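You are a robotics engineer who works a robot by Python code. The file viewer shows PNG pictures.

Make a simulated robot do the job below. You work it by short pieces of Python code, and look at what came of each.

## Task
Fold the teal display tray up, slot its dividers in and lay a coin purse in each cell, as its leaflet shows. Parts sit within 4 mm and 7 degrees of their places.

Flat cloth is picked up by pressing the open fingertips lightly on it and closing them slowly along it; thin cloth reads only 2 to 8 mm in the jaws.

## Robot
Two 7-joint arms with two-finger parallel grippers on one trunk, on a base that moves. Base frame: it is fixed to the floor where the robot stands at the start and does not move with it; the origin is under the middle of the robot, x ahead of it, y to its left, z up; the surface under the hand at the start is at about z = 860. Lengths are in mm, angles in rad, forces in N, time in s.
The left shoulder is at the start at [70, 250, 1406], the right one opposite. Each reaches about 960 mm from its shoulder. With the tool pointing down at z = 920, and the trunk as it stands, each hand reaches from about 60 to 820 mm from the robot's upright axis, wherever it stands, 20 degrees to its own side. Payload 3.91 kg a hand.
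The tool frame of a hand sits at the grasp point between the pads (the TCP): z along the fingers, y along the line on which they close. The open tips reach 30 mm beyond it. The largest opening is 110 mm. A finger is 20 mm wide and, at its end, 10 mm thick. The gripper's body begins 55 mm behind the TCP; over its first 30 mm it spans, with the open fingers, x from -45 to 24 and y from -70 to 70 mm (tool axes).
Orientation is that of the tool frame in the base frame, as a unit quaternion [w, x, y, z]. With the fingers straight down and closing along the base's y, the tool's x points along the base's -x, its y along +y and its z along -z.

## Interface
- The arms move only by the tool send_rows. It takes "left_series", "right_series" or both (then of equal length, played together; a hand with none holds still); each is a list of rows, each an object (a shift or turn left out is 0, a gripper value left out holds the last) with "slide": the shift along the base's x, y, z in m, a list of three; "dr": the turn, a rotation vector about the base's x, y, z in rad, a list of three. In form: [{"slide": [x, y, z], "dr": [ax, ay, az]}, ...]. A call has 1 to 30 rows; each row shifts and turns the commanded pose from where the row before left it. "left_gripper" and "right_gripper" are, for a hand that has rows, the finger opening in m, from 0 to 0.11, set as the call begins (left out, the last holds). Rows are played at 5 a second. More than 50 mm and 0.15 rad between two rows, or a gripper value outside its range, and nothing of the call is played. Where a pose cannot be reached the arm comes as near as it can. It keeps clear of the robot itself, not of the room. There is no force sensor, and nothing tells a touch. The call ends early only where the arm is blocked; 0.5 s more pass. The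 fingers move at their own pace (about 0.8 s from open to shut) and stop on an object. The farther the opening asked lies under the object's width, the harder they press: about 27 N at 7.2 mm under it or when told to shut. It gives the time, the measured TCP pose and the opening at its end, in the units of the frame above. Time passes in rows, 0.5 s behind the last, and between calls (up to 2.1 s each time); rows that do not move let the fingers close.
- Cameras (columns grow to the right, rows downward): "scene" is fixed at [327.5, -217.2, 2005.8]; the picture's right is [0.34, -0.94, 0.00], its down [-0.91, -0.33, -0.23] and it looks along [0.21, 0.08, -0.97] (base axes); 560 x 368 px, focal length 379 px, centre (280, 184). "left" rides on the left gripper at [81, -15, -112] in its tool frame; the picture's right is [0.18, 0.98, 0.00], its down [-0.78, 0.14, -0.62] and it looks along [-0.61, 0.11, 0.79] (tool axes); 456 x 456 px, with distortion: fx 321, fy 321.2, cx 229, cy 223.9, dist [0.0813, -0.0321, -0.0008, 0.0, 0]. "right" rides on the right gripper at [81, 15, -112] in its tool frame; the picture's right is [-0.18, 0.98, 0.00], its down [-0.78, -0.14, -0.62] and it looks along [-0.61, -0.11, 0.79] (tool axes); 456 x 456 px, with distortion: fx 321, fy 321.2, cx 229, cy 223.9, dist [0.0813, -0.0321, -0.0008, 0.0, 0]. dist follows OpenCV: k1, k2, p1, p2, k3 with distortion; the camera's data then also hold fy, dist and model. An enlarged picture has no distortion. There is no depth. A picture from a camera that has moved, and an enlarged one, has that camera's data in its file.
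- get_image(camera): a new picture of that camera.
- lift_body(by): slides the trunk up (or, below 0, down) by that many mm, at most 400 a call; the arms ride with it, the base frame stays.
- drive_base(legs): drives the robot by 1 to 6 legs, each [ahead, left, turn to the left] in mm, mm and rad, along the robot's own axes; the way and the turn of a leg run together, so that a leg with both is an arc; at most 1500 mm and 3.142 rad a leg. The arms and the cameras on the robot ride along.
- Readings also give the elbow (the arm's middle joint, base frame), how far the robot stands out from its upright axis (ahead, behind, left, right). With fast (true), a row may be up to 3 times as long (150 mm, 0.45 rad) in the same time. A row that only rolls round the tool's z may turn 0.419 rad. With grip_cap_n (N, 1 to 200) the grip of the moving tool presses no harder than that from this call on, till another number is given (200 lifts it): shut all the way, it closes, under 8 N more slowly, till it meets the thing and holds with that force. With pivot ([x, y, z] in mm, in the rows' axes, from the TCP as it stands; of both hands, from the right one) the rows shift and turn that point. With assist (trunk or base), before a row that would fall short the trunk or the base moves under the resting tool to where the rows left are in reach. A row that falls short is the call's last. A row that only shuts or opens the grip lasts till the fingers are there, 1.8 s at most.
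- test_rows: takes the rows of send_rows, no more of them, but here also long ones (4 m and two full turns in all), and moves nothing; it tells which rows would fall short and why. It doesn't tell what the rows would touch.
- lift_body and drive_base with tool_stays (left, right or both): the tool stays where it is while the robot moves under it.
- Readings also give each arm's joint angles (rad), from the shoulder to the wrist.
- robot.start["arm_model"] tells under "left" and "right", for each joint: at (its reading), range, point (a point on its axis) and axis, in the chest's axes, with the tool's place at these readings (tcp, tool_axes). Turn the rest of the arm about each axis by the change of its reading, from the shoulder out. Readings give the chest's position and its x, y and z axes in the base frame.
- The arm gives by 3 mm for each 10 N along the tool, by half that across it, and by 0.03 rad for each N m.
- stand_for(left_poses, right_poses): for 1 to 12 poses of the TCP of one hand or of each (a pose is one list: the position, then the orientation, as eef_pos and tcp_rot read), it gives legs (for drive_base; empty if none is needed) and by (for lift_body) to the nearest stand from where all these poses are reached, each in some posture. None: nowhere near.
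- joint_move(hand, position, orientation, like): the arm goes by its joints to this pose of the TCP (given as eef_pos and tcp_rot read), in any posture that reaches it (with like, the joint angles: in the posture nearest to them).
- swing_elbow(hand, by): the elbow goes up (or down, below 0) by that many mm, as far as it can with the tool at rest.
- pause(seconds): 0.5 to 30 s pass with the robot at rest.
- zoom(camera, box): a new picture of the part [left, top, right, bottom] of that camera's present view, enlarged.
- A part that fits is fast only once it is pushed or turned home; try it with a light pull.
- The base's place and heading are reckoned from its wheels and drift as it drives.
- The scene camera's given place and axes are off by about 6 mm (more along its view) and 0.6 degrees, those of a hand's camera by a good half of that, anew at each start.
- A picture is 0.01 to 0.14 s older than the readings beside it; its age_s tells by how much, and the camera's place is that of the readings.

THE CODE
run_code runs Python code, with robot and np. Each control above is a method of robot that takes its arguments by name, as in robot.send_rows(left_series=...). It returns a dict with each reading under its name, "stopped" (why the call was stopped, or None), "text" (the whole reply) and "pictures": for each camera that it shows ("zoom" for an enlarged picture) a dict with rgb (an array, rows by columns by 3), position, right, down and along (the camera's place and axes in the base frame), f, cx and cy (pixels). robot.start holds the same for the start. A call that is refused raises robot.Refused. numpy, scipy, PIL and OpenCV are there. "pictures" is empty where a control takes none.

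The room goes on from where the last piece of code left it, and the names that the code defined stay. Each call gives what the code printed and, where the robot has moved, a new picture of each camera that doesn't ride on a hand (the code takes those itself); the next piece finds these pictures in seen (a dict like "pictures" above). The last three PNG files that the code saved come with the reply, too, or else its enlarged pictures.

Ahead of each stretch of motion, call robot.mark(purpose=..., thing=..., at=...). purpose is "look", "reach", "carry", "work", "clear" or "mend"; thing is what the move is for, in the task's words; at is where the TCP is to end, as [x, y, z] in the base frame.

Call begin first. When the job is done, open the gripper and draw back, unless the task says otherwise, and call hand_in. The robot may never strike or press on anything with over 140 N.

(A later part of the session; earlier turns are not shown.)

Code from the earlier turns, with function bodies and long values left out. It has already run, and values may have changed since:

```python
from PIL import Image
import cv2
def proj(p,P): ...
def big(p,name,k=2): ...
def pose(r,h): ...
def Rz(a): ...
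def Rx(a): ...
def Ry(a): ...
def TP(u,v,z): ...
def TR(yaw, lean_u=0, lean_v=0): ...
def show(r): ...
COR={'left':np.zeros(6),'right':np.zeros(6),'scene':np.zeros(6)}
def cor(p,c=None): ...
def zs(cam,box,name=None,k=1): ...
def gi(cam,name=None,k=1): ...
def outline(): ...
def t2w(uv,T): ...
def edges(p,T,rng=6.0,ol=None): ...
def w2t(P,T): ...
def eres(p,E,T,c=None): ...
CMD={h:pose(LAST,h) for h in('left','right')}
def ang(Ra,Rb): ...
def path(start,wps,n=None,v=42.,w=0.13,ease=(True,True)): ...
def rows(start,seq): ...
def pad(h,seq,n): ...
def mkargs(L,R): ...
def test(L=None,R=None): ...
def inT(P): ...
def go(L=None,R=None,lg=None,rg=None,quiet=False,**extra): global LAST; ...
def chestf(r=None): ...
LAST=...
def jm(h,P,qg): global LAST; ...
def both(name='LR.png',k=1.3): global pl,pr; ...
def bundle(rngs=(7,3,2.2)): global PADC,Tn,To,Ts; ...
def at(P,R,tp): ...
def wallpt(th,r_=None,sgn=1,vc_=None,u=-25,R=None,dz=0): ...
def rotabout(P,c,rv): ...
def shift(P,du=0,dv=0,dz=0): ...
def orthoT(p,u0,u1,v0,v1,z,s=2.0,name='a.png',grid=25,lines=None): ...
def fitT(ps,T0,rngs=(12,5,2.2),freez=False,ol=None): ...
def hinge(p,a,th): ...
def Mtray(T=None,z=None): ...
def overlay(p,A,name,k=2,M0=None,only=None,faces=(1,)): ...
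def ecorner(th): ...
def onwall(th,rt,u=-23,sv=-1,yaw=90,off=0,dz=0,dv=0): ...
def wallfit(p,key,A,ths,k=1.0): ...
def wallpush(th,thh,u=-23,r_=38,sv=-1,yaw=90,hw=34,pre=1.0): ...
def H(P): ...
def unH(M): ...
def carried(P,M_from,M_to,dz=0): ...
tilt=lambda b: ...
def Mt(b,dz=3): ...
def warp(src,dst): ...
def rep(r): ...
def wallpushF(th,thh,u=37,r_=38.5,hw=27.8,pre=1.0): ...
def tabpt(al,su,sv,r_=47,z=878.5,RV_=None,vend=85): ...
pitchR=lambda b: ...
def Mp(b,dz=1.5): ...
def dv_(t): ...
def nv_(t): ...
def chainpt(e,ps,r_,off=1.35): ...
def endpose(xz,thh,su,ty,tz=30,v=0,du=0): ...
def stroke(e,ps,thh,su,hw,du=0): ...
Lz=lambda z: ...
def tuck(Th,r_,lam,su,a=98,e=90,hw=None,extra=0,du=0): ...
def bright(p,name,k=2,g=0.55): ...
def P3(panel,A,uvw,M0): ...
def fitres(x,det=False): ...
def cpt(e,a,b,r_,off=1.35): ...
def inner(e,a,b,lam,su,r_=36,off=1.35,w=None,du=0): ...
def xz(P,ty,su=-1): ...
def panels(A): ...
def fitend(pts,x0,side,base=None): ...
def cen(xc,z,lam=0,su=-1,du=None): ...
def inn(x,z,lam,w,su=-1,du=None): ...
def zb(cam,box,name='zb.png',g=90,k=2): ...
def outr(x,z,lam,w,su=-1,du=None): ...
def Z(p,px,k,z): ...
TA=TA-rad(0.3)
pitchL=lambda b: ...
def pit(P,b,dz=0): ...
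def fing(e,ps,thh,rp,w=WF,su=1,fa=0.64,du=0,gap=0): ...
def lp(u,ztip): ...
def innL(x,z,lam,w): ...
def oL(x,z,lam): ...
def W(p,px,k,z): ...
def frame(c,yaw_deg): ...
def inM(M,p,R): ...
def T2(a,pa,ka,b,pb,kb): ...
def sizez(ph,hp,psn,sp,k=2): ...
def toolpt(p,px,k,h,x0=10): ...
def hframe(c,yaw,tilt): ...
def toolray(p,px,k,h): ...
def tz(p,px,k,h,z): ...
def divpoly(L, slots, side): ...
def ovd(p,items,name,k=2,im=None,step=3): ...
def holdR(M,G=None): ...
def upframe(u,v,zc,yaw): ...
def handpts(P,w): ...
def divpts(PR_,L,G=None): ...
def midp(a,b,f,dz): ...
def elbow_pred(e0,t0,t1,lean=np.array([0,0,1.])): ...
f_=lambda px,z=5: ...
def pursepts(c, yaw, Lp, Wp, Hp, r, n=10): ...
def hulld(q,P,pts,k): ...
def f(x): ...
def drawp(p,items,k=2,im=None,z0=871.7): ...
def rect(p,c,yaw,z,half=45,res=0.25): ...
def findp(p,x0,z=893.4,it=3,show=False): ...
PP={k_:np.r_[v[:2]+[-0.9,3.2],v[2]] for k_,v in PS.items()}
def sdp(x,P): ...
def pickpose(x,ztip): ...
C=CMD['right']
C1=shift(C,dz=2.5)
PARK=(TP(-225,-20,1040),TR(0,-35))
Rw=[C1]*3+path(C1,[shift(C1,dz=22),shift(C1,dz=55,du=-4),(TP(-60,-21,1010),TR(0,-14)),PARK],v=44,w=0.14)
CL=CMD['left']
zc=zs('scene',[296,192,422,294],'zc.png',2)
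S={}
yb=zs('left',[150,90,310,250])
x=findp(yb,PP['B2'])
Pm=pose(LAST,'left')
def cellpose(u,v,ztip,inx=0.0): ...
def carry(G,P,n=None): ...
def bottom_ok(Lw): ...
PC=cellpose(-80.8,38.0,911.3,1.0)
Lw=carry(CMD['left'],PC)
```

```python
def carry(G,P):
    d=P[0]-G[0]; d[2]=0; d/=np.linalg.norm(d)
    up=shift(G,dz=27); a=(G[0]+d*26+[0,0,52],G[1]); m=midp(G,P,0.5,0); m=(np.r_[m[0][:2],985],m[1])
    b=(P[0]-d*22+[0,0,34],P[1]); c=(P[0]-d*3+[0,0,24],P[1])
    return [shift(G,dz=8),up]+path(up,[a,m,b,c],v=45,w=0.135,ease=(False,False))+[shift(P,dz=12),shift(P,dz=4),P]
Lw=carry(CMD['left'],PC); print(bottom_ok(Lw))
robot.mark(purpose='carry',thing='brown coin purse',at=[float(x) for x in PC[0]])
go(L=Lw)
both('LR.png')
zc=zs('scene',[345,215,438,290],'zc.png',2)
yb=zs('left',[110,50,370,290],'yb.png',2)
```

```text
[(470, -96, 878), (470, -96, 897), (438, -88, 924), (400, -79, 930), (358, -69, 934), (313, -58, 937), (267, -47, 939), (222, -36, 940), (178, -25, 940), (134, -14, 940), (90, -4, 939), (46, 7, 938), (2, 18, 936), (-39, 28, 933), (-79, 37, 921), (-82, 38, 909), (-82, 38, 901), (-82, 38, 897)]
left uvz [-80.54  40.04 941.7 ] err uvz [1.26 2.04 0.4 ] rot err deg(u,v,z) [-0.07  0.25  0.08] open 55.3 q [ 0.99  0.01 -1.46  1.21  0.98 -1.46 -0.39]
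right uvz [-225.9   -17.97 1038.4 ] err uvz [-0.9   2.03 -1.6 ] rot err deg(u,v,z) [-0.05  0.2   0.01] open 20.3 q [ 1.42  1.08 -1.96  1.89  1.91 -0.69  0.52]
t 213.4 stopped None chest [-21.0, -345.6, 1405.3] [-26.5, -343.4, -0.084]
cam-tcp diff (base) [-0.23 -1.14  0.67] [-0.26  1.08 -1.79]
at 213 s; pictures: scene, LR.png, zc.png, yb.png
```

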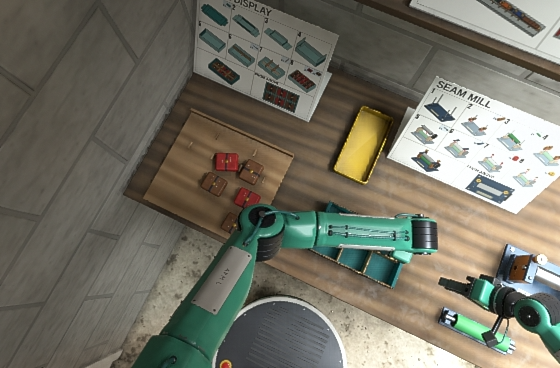

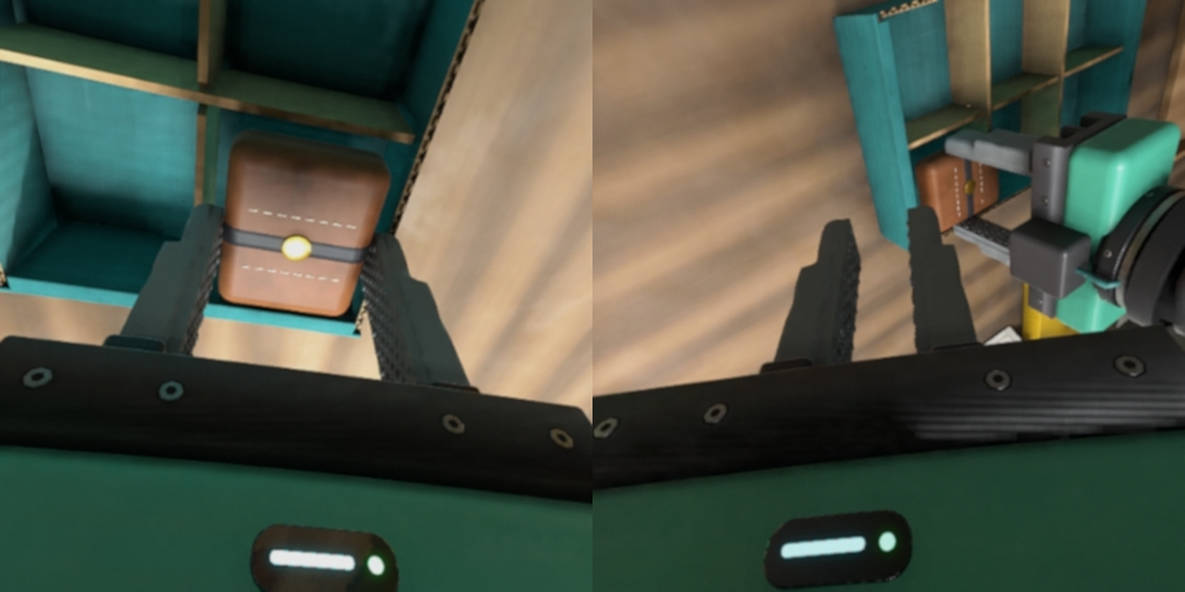

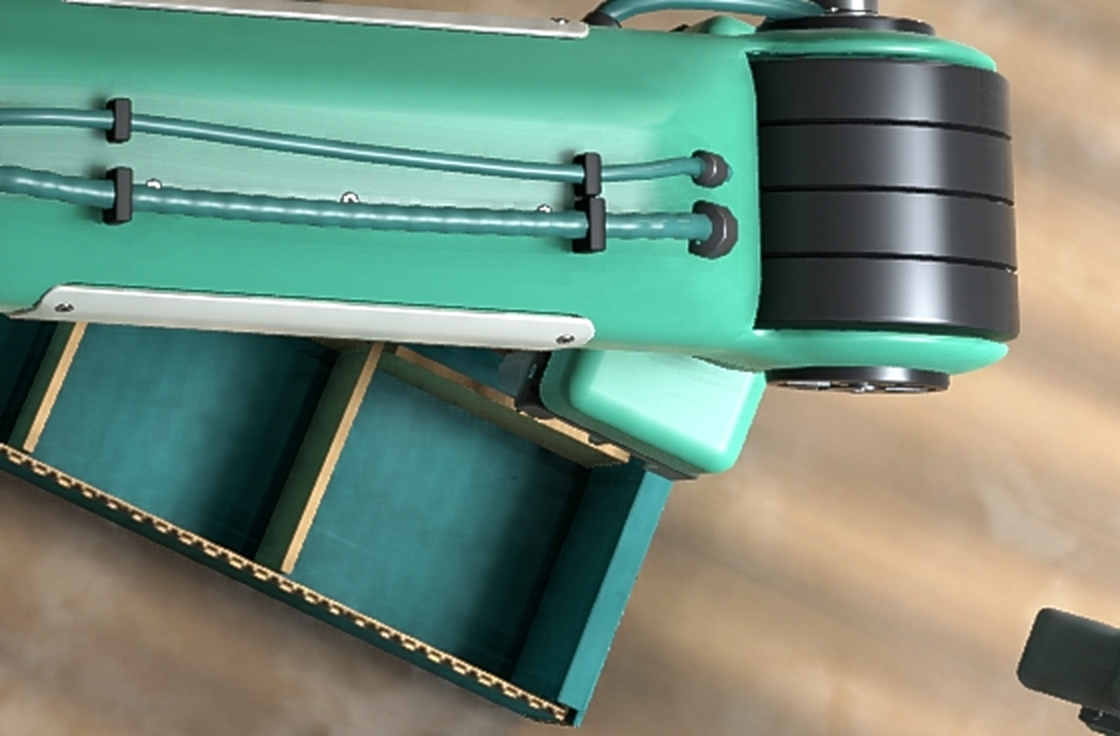

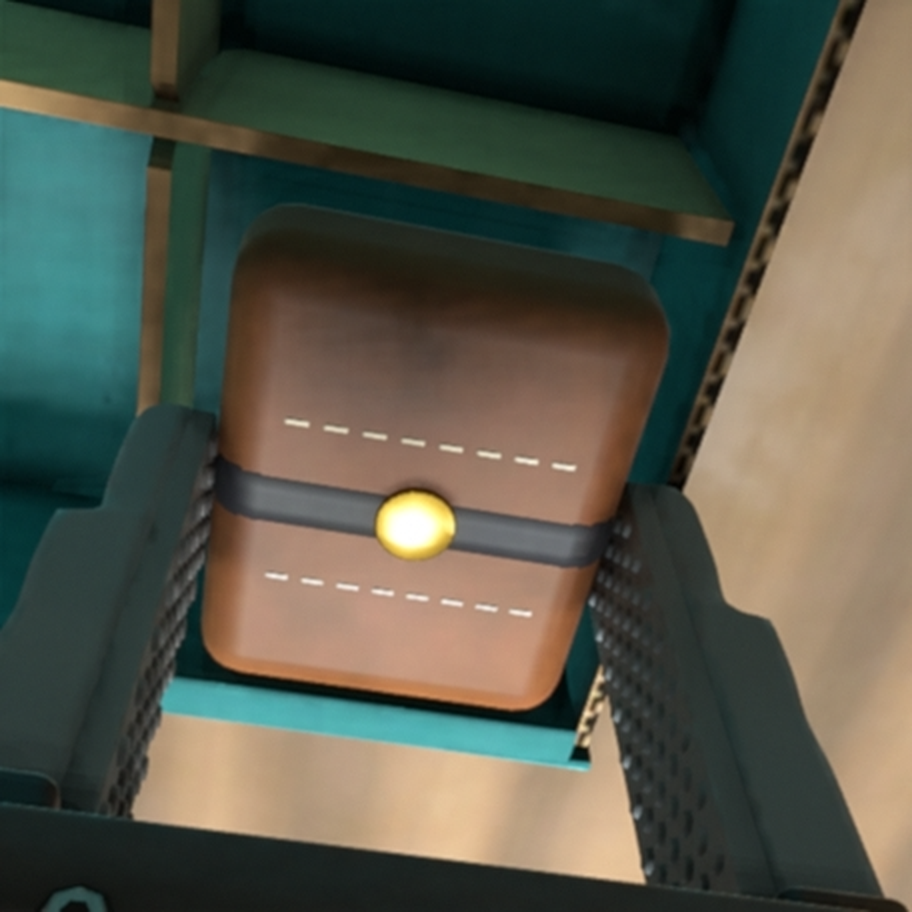

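```python
def findz(p,x0,z0):
    z=z0
    for _ in range(3):
        x=findp(p,x0,z); h=cor(p)['position'][2]-z; z-=h*(12.0/x[3]-1)*0.0
    return x
st=[(285,421),(576,469),(265,574),(531,615)]
for z in (916,918,920):
    a=np.array([Z(yb,p_,2,z) for p_ in st]); print(z,a.mean(0),'len',a[1,1]-a[0,1],a[3,1]-a[2,1],'gap',a[0,0]-a[2,0],a[1,0]-a[3,0])
print('short',Z(yb,(300,152),2,902.6),Z(yb,(729,233),2,902.6),'long',Z(yb,(159,170),2,902.6),Z(yb,(150,400),2,902.6),Z(yb,(166,20),2,902.6))
print('wall',Z(yb,(835,40),2,909.5),Z(yb,(684,465),2,909.5),Z(yb,(583,745),2,909.5))
print('ridge inner',Z(yb,(180,677),2,911.3),Z(yb,(570,731),2,911.3),'outer',Z(yb,(170,711),2,911),Z(yb,(588,770),2,910.6))
zr=zs('right',[220,60,340,200],'zr.png',2)
```

```text
916 [-82.41  41.32 916.  ] len 39.36109142015284 39.395161165770304 gap 24.593053401506637 24.80883098720315
918 [-81.2   41.09 918.  ] len 38.78300061896613 38.816569987032246 gap 24.2318586929365 24.444467183648783
920 [-79.99  40.86 920.  ] len 38.20490981777941 38.2379788082943 gap 23.870663984366303 24.080103380094414
short [-40.15  18.84 902.6 ] [-39.8   74.71 902.6 ] long [-45.53   1.73 902.6 ] [-77.3    2.01 902.6 ] [-28.53   1.71 902.6 ]
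wall [-15.36  76.7  909.5 ] [-69.93  77.48 909.5 ] [-124.24   78.    909.5 ]
ridge inner [-120.23   10.22  911.3 ] [-120.03   74.37  911.3 ] outer [-128.01    9.02  911.  ] [-128.73   80.02  910.6 ]
at 213 s; pictures: zr.png
```

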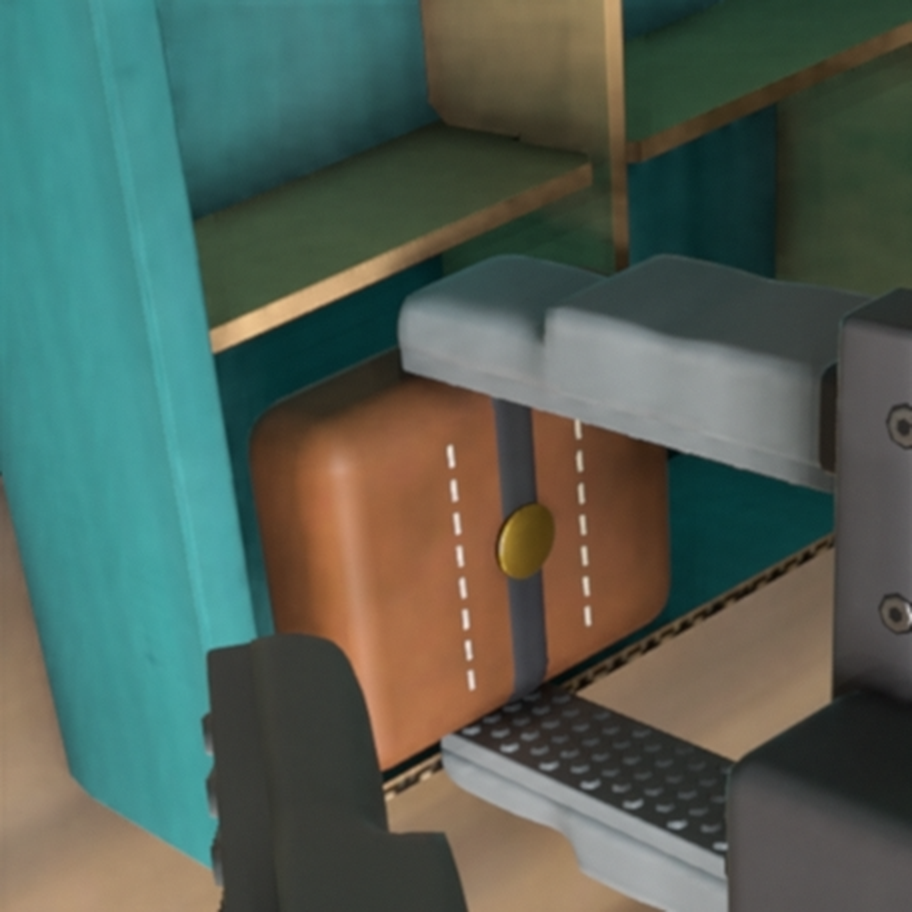

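```python
P=shift(CMD['left'],du=-0.4,dv=-1.3,dz=-1.0)
go(L=[P],quiet=True)
robot.mark(purpose='clear',thing='brown coin purse',at=[float(x) for x in P[0]])
go(L=[P,P],lg=66)
both('LR.png')
yb=zs('left',[110,50,370,290],'yb.png',2)
zr=zs('right',[220,60,340,200],'zr.png',1.5)
```

```text
left uvz [-81.11  37.49 940.8 ] err uvz [1.09 0.79 0.5 ] rot err deg(u,v,z) [0.02 0.32 0.08] open 66.0 q [ 0.99  0.01 -1.46  1.21  0.98 -1.46 -0.39]
right uvz [-225.91  -18.07 1038.4 ] err uvz [-0.91  1.93 -1.6 ] rot err deg(u,v,z) [-0.05  0.2   0.01] open 20.3 q [ 1.42  1.08 -1.96  1.89  1.91 -0.69  0.52]
t 214.9 stopped None chest [-21.1, -345.6, 1405.3] [-26.5, -343.4, -0.084]
cam-tcp diff (base) [-0.08  0.53 -0.16] [-0.16  0.98 -1.79]
at 215 s; pictures: scene, LR.png, yb.png, zr.png
```

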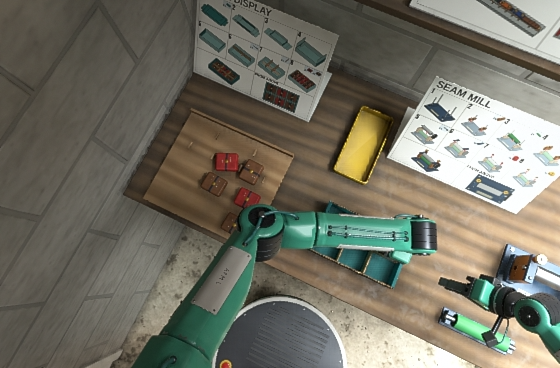

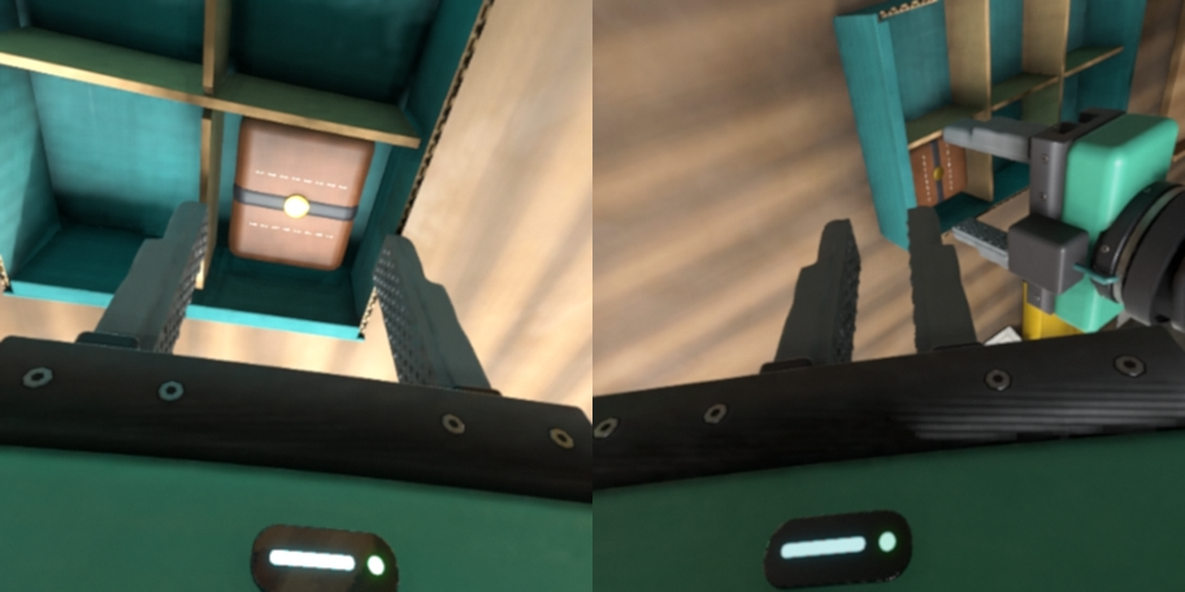

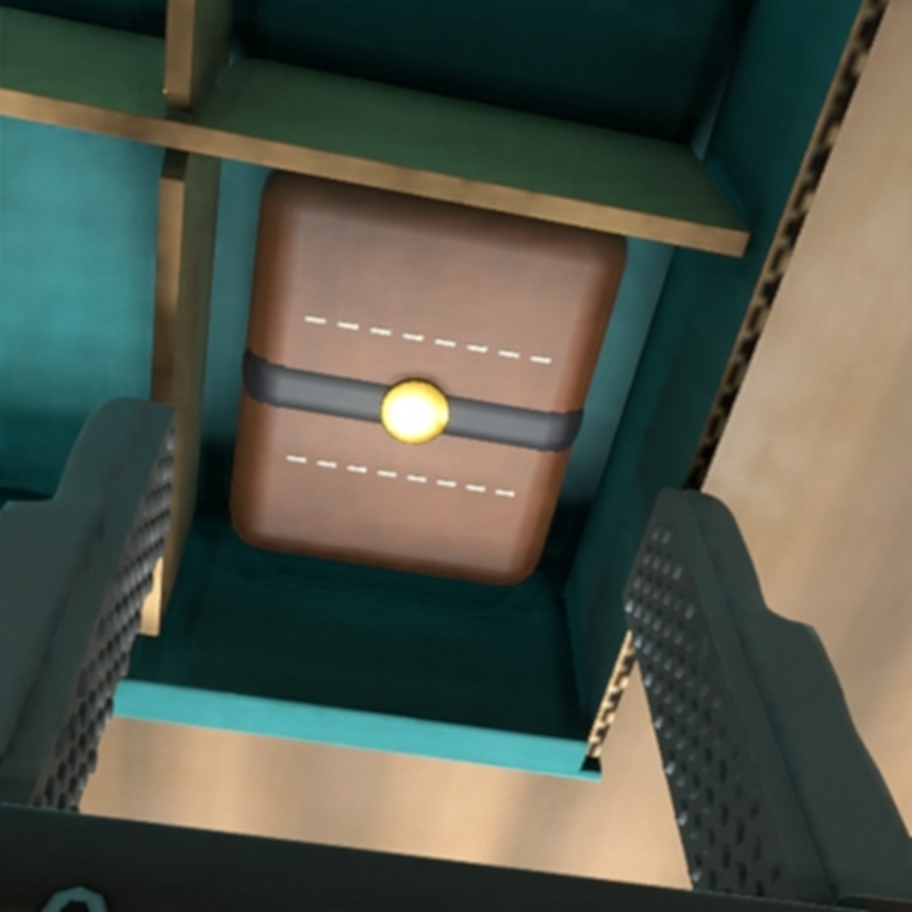

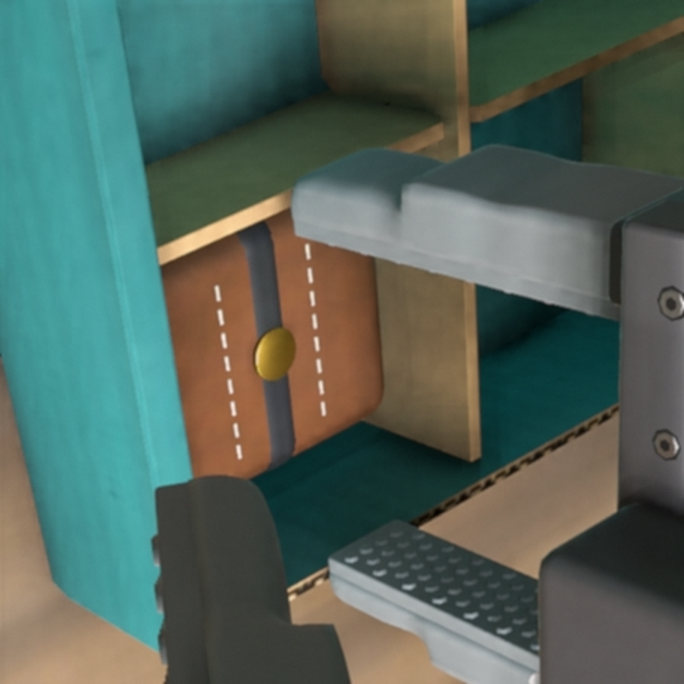

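```python
x=findp(yb,np.r_[TP(-80,39,0)[:2],np.degrees(TA)],884.7); print('purse',inT([x[0],x[1],0]),x[2]-np.degrees(TA),x[3:])
print('short',Z(yb,(300,158),2,902.6),Z(yb,(744,243),2,902.6),'long',Z(yb,(172,180),2,902.6),Z(yb,(149,630),2,902.6),'wall',Z(yb,(860,35),2,909.5),Z(yb,(700,470),2,909.5),'ridge',Z(yb,(180,688),2,911.3))
def fetch(P,G):
    d=G[0]-P[0]; d[2]=0; d/=np.linalg.norm(d)
    up=shift(P,dz=14); a=(P[0]+d*25+[0,0,30],P[1]); m=midp(P,G,0.5,0); m=(np.r_[m[0][:2],978],m[1])
    b=(G[0]-d*24+[0,0,42],G[1]); c=(G[0]-d*2+[0,0,24],G[1])
    return [shift(P,dz=5),up]+path(up,[a,m,b,c],v=46,w=0.14,ease=(False,False))+[shift(G,dz=11),shift(G,dz=3),G]
GP=pickpose(PP['R1'],884.3)
Lw=fetch(CMD['left'],GP); print([(round(inT(P[0])[0]),round(inT(P[0])[2]-30)) for P in Lw]); test(L=Lw)
```

```text
purse [-78.73  38.44   0.  ] 0.31378211951281454 [11.97 37.25]
short [-39.34  16.55 902.6 ] [-38.99  74.05 902.6 ] long [-44.92   1.21 902.6 ] [-116.22    1.67  902.6 ] wall [-12.98  76.11 909.5 ] [-68.21  76.94 909.5 ] ridge [-120.02    8.32  911.3 ]
[(-82, 915), (-82, 924), (-45, 941), (-4, 944), (38, 946), (82, 947), (127, 948), (171, 948), (214, 948), (259, 947), (303, 944), (348, 941), (390, 936), (430, 929), (464, 908), (466, 895), (466, 887), (466, 884)]
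18 rows: every row is in reach
at 215 s; pictures: scene
```

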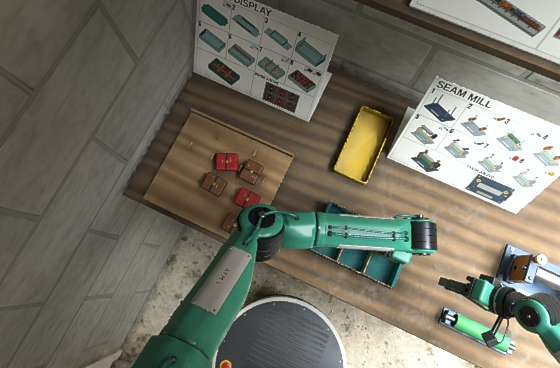

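```python
robot.mark(purpose='reach',thing='red coin purse',at=[float(x) for x in GP[0]])
go(L=Lw,lg=66)
pl=gi('left','L.png',1.5)
yb=zs('left',[150,90,310,250]); x=findp(yb,PP['R1']); Pm=pose(LAST,'left')
print(x,PP['R1'],'in tool',Pm[1].T@(np.array([x[0],x[1],893.4])-Pm[0]))
zc=zs('scene',[296,192,422,294],'zc.png',2)
```

```text
left uvz [466.07  58.36 915.1 ] err uvz [-0.26  1.33  0.8 ] rot err deg(u,v,z) [0.04 0.16 0.01] open 66.0 q [ 0.86  0.95 -1.27  1.35  1.23 -1.2  -0.78]
right uvz [-225.15  -19.46 1039.  ] err uvz [-0.15  0.54 -1.  ] rot err deg(u,v,z) [-0.05  0.2   0.01] open 20.3 q [ 1.41  1.08 -1.95  1.89  1.91 -0.69  0.51]
t 219.5 stopped None chest [-22.4, -342.8, 1406.7] [-26.5, -343.4, -0.084]
cam-tcp diff (base) [ 0.2   0.61 -0.22] [1.44 0.98 0.51]
[598.09  50.47  17.43  11.91  37.25] [596.7  51.9  17.4] in tool [-1.07 -0.23 21.7 ]
at 220 s; pictures: scene, L.png, zc.png
```

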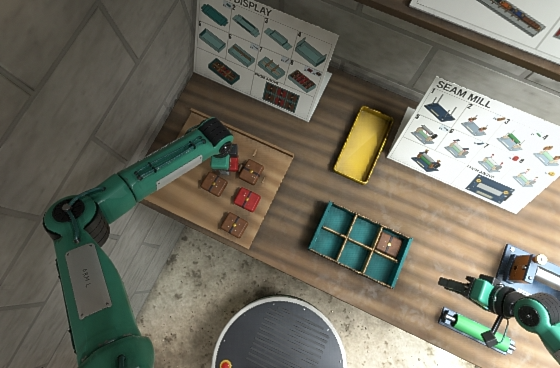

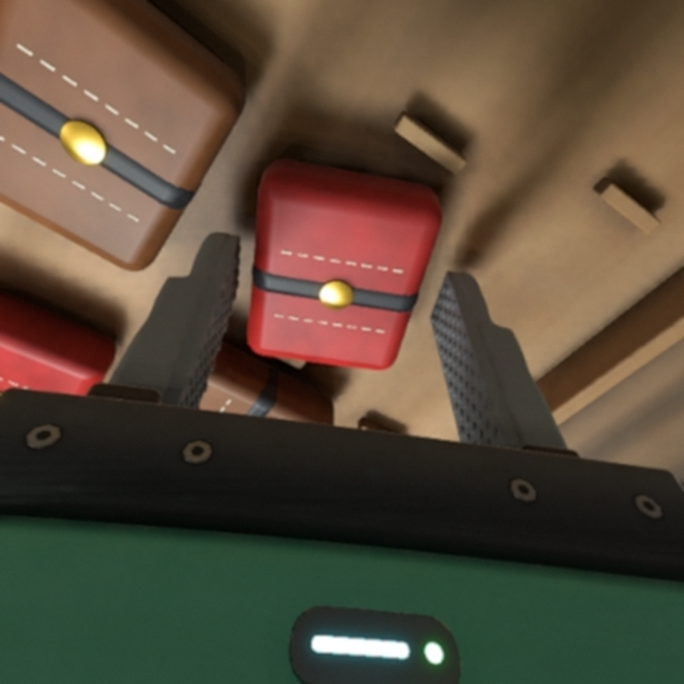

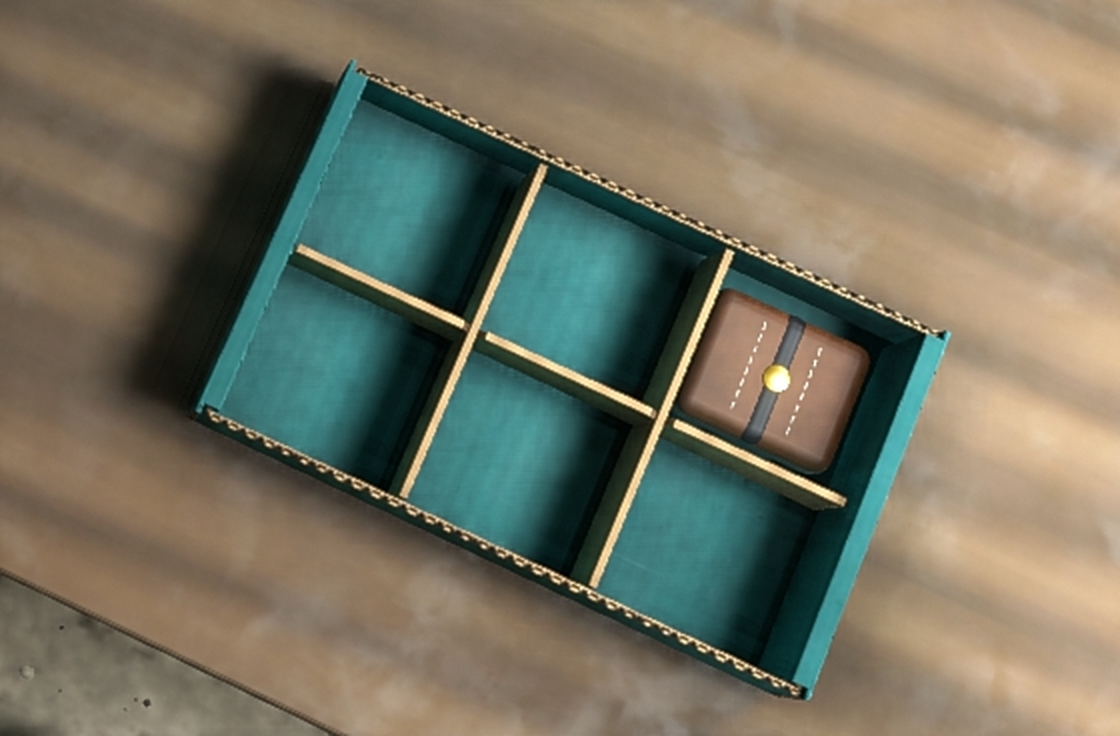

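```python
CEN=np.array([-1.8,2.6])   # tray centre as the scene camera sees it
def landed(p,u,v):
    x=findp(p,np.r_[TP(u+CEN[0],v+CEN[1],0)[:2],np.degrees(TA)],884.7); q=inT([x[0],x[1],0])
    return np.array([q[0]-CEN[0],q[1]-CEN[1],x[2]-np.degrees(TA),x[3]])
print('first purse',landed(zc,-81,38))
C=CMD['left']
go(L=[C,C,C],lg=0,grip_cap_n=15)
def inhand():
    p=zs('left',[150,90,310,250]); Pm=pose(LAST,'left')
    # camera fixed to the tool: take the reading noise out
    q=dict(p); q['position']=Pm[0]+Pm[1]@np.array([81,-15,-112.])
    zt=Pm[0][2]-22.3; x=findp(q,np.r_[Pm[0][:2],np.degrees(np.arctan2(Pm[1][1,1],Pm[1][0,1]))],zt)
    t=Pm[1].T@(np.array([x[0],x[1],zt])-Pm[0]); return t,x[3],x[4],p
t,g,l_,yb=inhand(); print(t,g,l_); big(yb,'yb.png',1.5)
```

```text
first purse [-79.24  37.51   0.2   12.02]
left uvz [466.27  58.44 915.1 ] err uvz [-0.05  1.41  0.8 ] rot err deg(u,v,z) [0.14 0.21 0.01] open 55.0 q [ 0.86  0.95 -1.27  1.35  1.23 -1.2  -0.78]
right uvz [-225.15  -19.46 1039.  ] err uvz [-0.15  0.54 -1.  ] rot err deg(u,v,z) [-0.05  0.2   0.01] open 20.3 q [ 1.41  1.08 -1.95  1.89  1.91 -0.69  0.51]
t 220.9 stopped None chest [-22.5, -342.8, 1406.7] [-26.5, -343.4, -0.084]
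cam-tcp diff (base) [-0.29  0.44 -1.27] [1.44 0.98 0.51]
[-1.39  0.39 22.29] 12.02139734275881 37.345
at 221 s; pictures: scene, yb.png
```

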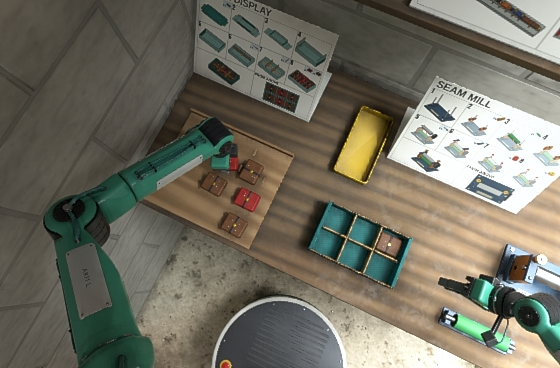

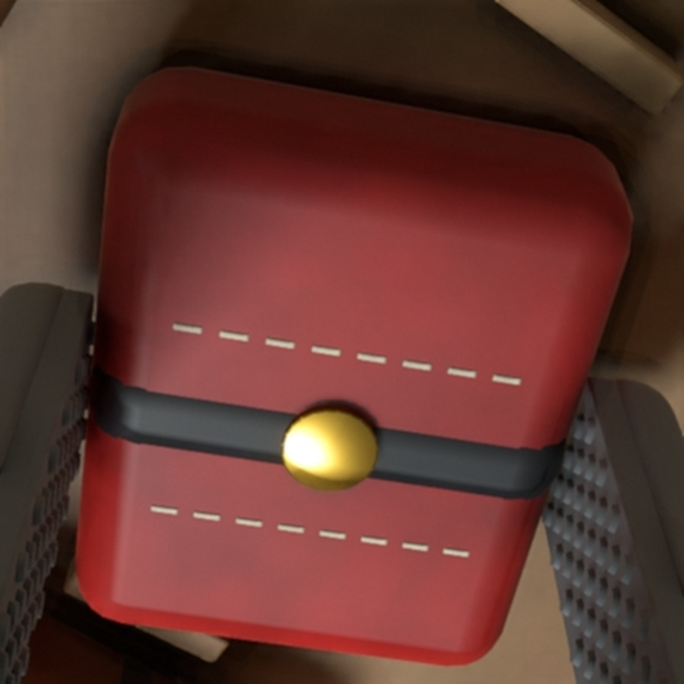

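```python
def aim(u,v,inx): return cellpose(u-1.7,v-0.8,910.5,inx)
PC=aim(0,37.8,t[0])
Lw=carry(CMD['left'],PC); print(bottom_ok(Lw)); test(L=Lw)
robot.mark(purpose='carry',thing='red coin purse',at=[float(x) for x in PC[0]])
go(L=Lw)
def overcell(u,v,name='yb.png'):
    p=zs('left',[90,30,390,300]); q=cor(p); Pm=pose(LAST,'left')
    zt=q['position'][2]-112-22.3+float(COR['left'][2]*0); x=findp(p,np.r_[Pm[0][:2],np.degrees(TA)],Pm[0][2]-22.3); c=inT([x[0],x[1],0])
    im=cv2.resize(np.asarray(p['rgb']).astype(np.uint8),None,fx=2,fy=2,interpolation=cv2.INTER_CUBIC)
    # cell outline as it would stand if the purse were exactly on its place
    o=c[:2]-[u,v]; segs=[((-118,0),(118,0),902.6),((-40.5,-73),(-40.5,73),902.6),((40.5,-73),(40.5,73),902.6),((-125,76),(125,76),909.5),((-125,-76),(125,-76),909.5),((-120.8,-74),(-120.8,74),911.3),((120.8,-74),(120.8,74),911.3)]
    for a,b,z in segs:
        P=np.array([TP(*(np.array(a)+(np.array(b)-np.array(a))*s_+o),z) for s_ in np.linspace(0,1,50)])
        for uu,vv in proj(q,P)*2-.5:
            if abs(uu)<3000 and abs(vv)<3000: cv2.circle(im,(int(round(uu)),int(round(vv))),2,(255,0,255),-1)
    Image.fromarray(im).save(name); print('purse',c,x[2]-np.degrees(TA),x[3]); return p
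yb=overcell(0,37.8)
```

```text
[(466, 57, 878), (466, 57, 897), (434, 56, 923), (395, 54, 930), (352, 52, 935), (306, 50, 939), (261, 48, 940), (217, 46, 940), (173, 44, 940), (128, 43, 938), (85, 41, 936), (42, 39, 932), (3, 37, 920), (0, 37, 908), (0, 37, 900), (0, 37, 896)]
16 rows: every row is in reach
left uvz [ -1.9   38.32 940.6 ] err uvz [-1.59  1.32  0.1 ] rot err deg(u,v,z) [-0.08  0.09  0.01] open 55.0 q [ 0.99  0.2  -1.46  1.38  1.01 -1.45 -0.41]
right uvz [-227.44  -19.22 1038.7 ] err uvz [-2.44  0.78 -1.3 ] rot err deg(u,v,z) [-0.05  0.2   0.01] open 20.3 q [ 1.42  1.08 -1.95  1.89  1.91 -0.69  0.52]
t 224.6 stopped None chest [-22.4, -344.9, 1404.6] [-26.5, -343.4, -0.084]
cam-tcp diff (base) [ 2.44 -0.16  0.4 ] [ 1.14  1.78 -0.49]
purse [-3.13 41.44  0.  ] 0.42328226048992157 12.030220786036294
at 225 s; pictures: scene, yb.png
```

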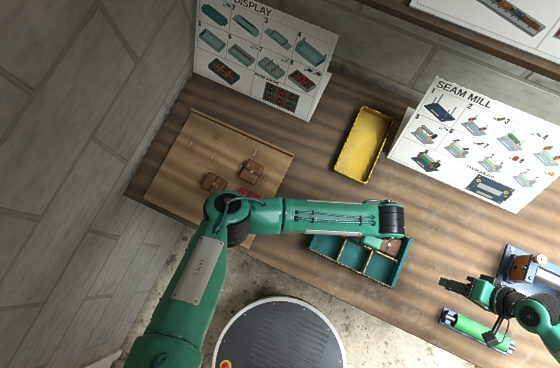

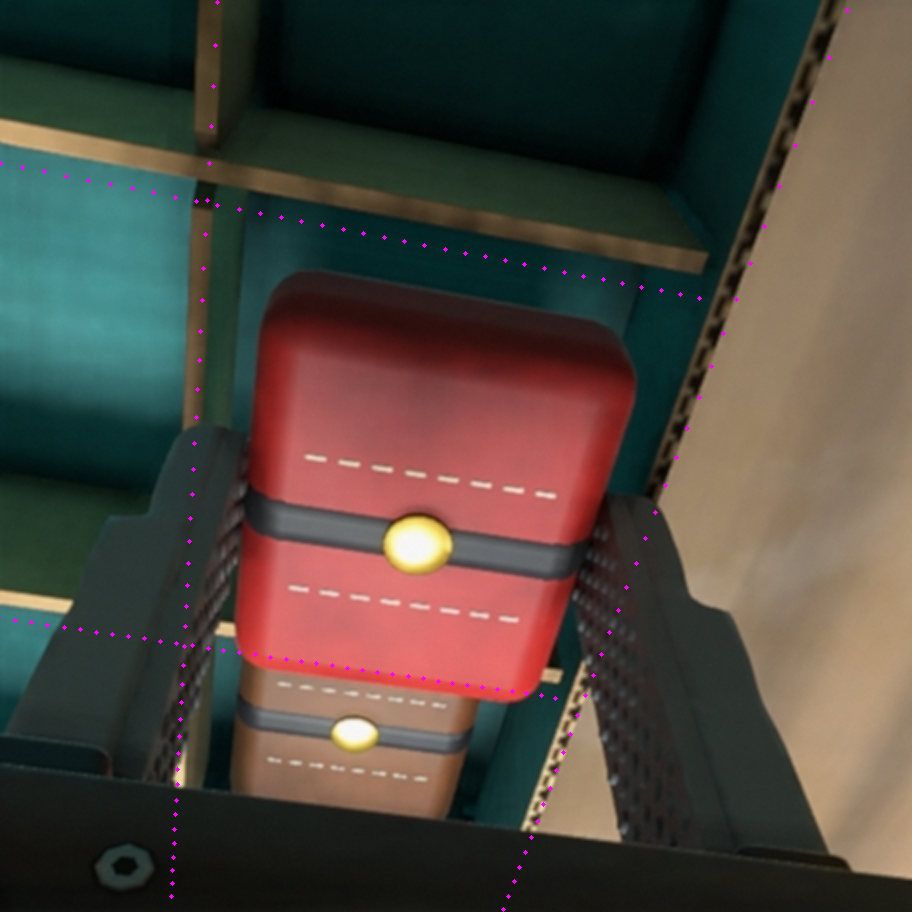

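```python
P=shift(CMD['left'],du=3.0,dv=-0.6)
go(L=[P],quiet=True)
yb=overcell(0,37.8)
```

```text
purse [ 2.3  38.66  0.  ] 0.27802931508634465 12.032855895230515
at 226 s; pictures: scene, yb.png
```

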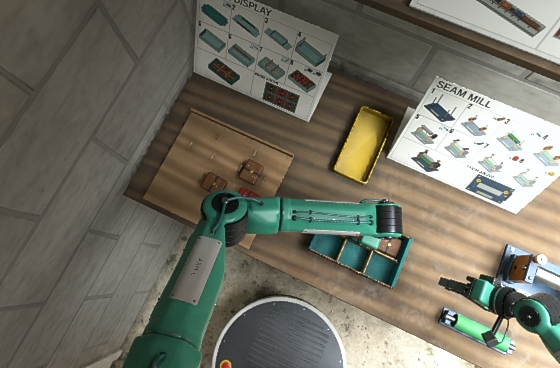

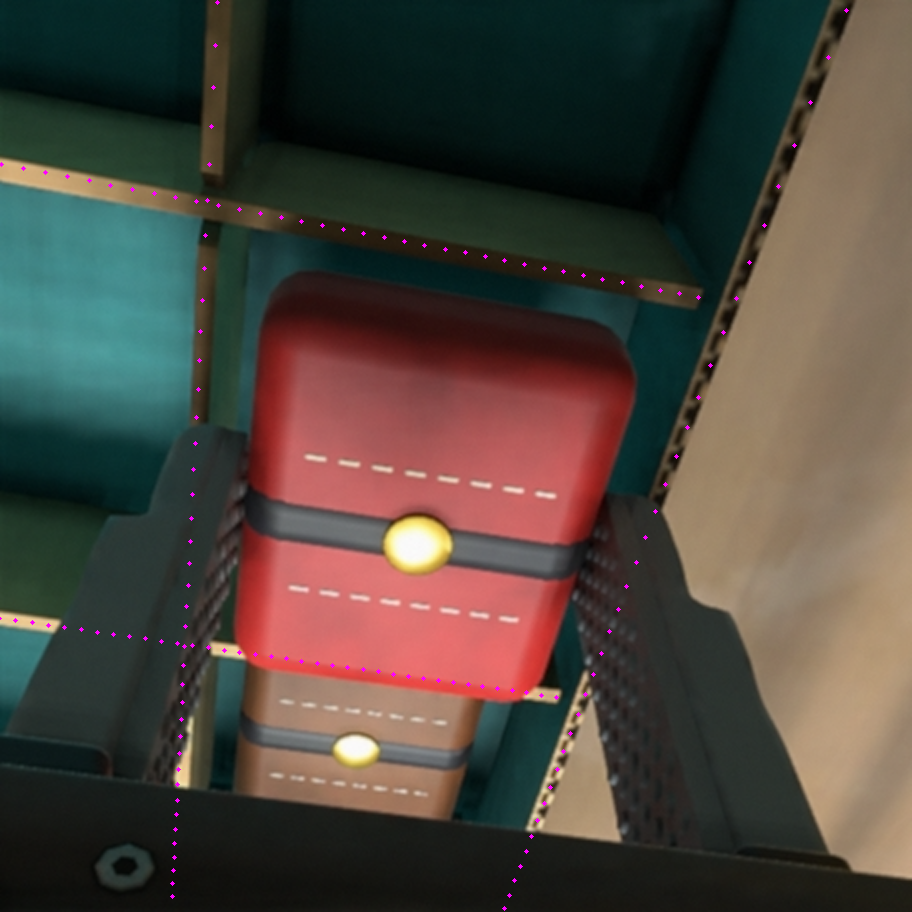

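```python
def release_fetch(key,name):
    C=CMD['left']; G=pickpose(PP[key],884.3); Lw=[C,C]+fetch(C,G)
    r=robot.test_rows(**mkargs(Lw,None)[0]); assert 'every row is in reach' in r['text'], r['text']
    robot.mark(purpose='reach',thing=name,at=[float(x) for x in G[0]])
    go(L=Lw,lg=66)
    gi('left','L.png',1.5); print('elbow',inT(LAST['left_elbow']))
    t,g,l_,p=inhand(); print('in hand',t,g)
    return zs('scene',[296,192,422,294],'zc.png',2)
zc=release_fetch('B3','brown coin purse')
print(landed(zc,-81,38),landed(zc,0,38))
```

```text
left uvz [470.1  -21.98 915.8 ] err uvz [ 1.52 -1.87  1.5 ] rot err deg(u,v,z) [-0.17 -0.16 -0.12] open 66.2 q [ 0.82  1.12 -1.37  1.6   1.22 -1.1  -1.13]
right uvz [-226.05  -19.47 1038.8 ] err uvz [-1.05  0.53 -1.2 ] rot err deg(u,v,z) [-0.05  0.2   0.01] open 20.3 q [ 1.41  1.08 -1.95  1.89  1.91 -0.69  0.51]
t 230.1 stopped None chest [-22.4, -342.4, 1407.8] [-26.5, -343.4, -0.084]
cam-tcp diff (base) [ 2.46 -0.01 -0.14] [ 0.44  0.78 -0.99]
elbow [ 615.39 -318.55 1280.  ]
in hand [-3.61 -1.2  22.31] 11.972882817415684
[-79.24  37.49   0.2   12.02] [ 1.59 36.73  0.39 12.01]
at 230 s; pictures: scene, L.png, zc.png
```

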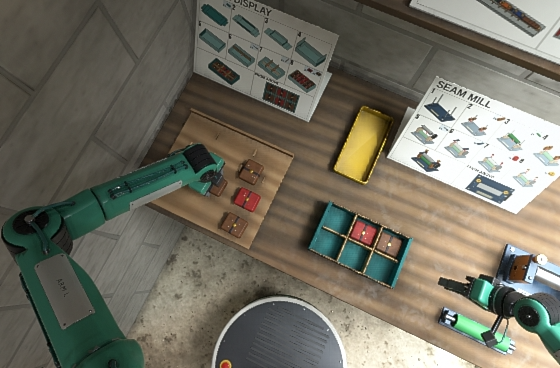

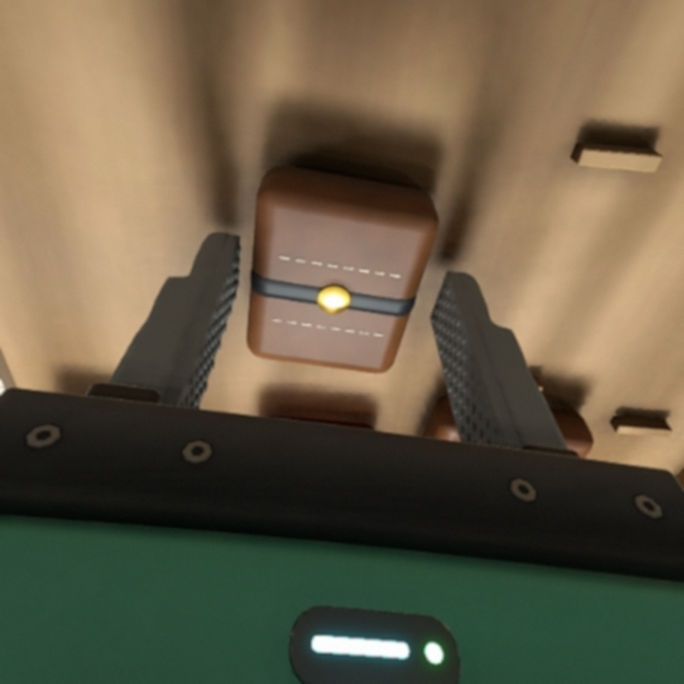

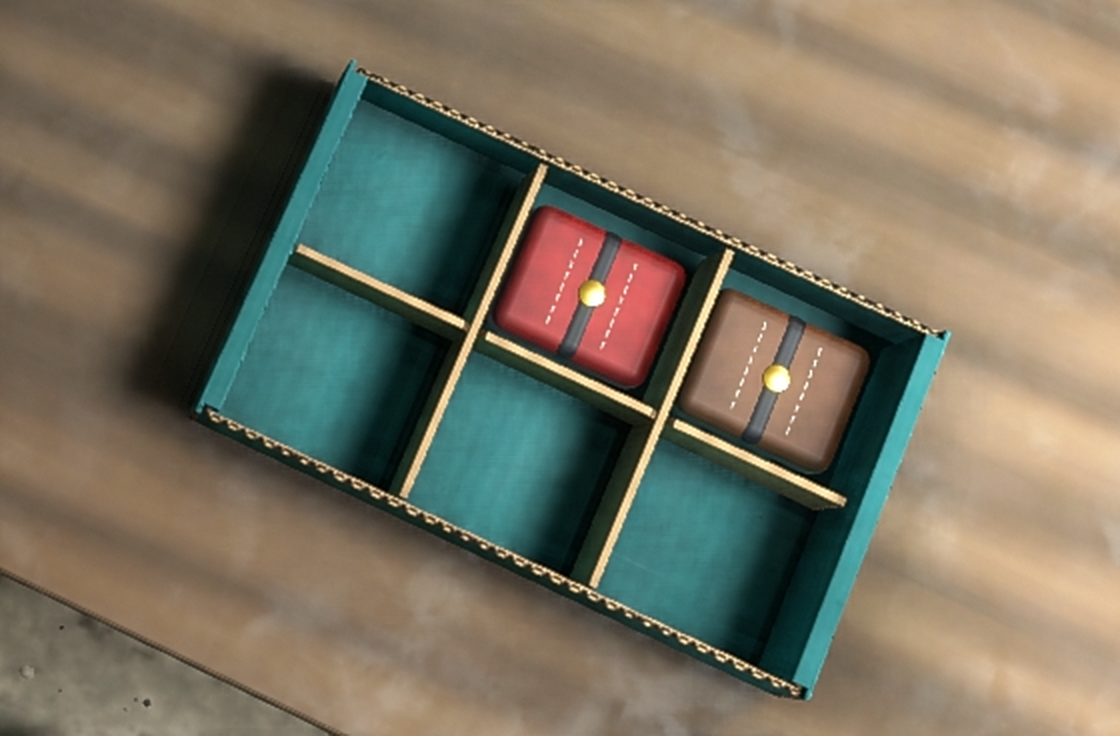

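```python
def aim(u,v,inx): return cellpose(u-0.5,v-0.6,910.5,inx)
def grab_carry(u,v,name):
    C=CMD['left']
    go(L=[C,C,C],lg=0,grip_cap_n=15,quiet=True)
    w=LAST['left_opening']; t,g,l_,p=inhand(); print('opening',w,'in hand',t,g)
    assert 53.5<w<56.5
    PC=aim(u,v,t[0]); Lw=carry(C,PC)
    r=robot.test_rows(**mkargs(Lw,None)[0]); assert 'every row is in reach' in r['text'], r['text']
    robot.mark(purpose='carry',thing=name,at=[float(x) for x in PC[0]])
    go(L=Lw)
    return overcell(u,v)
yb=grab_carry(-80.7,-37.8,'brown coin purse')
```

```text
opening 55.2 in hand [-3.99  0.8  22.31] 11.994501693460682
left uvz [-76.81 -37.46 940.3 ] err uvz [ 0.4   0.94 -0.2 ] rot err deg(u,v,z) [-0.01 -0.16 -0.08] open 55.2 q [ 0.93  0.09 -1.5   1.46  0.93 -1.51 -0.22]
right uvz [-226.8   -19.89 1038.7 ] err uvz [-1.8   0.11 -1.3 ] rot err deg(u,v,z) [-0.05  0.2   0.01] open 20.3 q [ 1.42  1.08 -1.96  1.89  1.91 -0.69  0.52]
t 236.7 stopped None chest [-22.5, -344.8, 1406.9] [-26.5, -343.4, -0.084]
cam-tcp diff (base) [0.43 0.56 0.03] [ 0.04  0.88 -1.09]
purse [-80.29 -36.26   0.  ] -0.13960454813237 12.008561932064735
at 237 s; pictures: scene, yb.png
```

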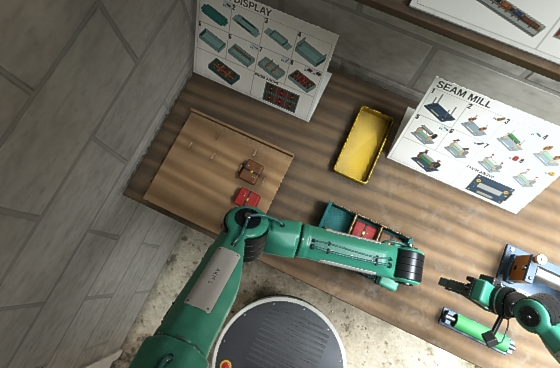

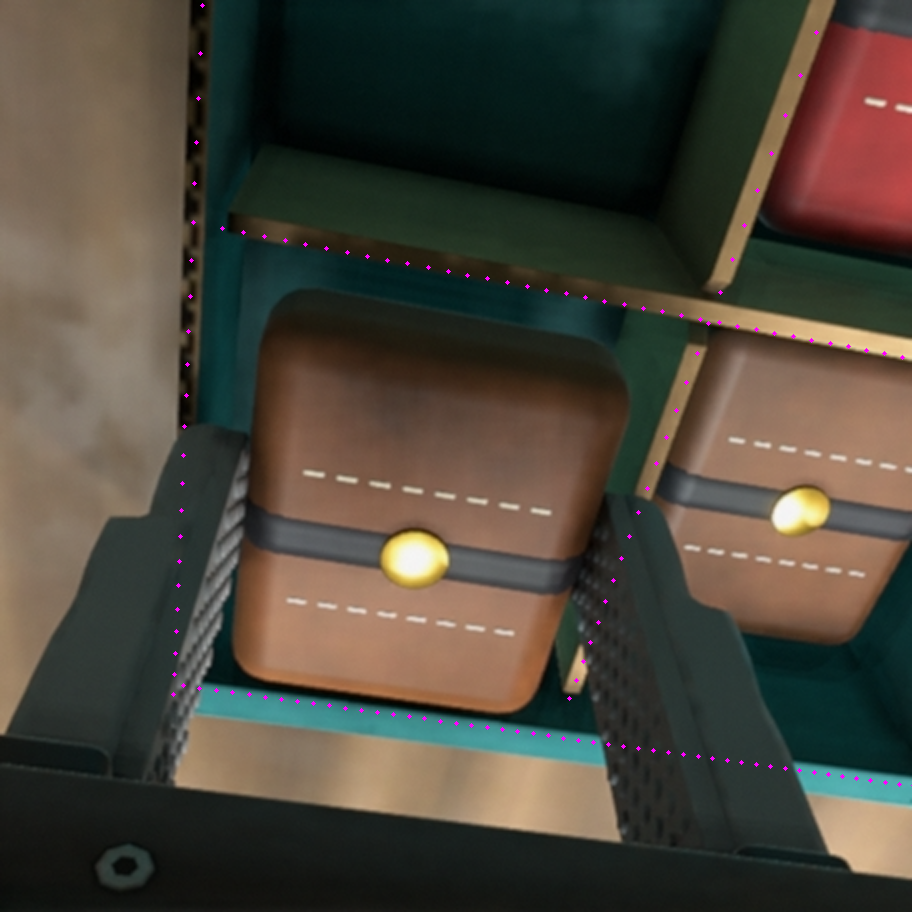

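```python
zc=release_fetch('B1','brown coin purse')
print(landed(zc,-81,38),landed(zc,0,38),landed(zc,-81,-38))
```

```text
left uvz [384.42  62.1  915.3 ] err uvz [0.74 0.3  1.  ] rot err deg(u,v,z) [0.23 0.11 0.12] open 66.1 q [ 0.74  0.82 -1.08  1.43  1.06 -1.34  0.47]
right uvz [-224.73  -19.3  1036.9 ] err uvz [ 0.27  0.7  -3.1 ] rot err deg(u,v,z) [-0.05  0.2   0.01] open 20.3 q [ 1.41  1.08 -1.95  1.89  1.91 -0.69  0.51]
t 241.4 stopped None chest [-21.3, -342.9, 1405.3] [-26.5, -343.4, -0.084]
cam-tcp diff (base) [-0.6  -0.33 -1.01] [0.54 1.18 1.71]
elbow [ 546.93 -262.19 1199.3 ]
in hand [-0.28 -1.37 22.3 ] 12.105913003140943
[-79.24  37.46   0.21  12.02] [ 1.59 36.7   0.37 12.  ] [-81.15 -37.53  -0.2   12.01]
at 241 s; pictures: scene, L.png, zc.png
```

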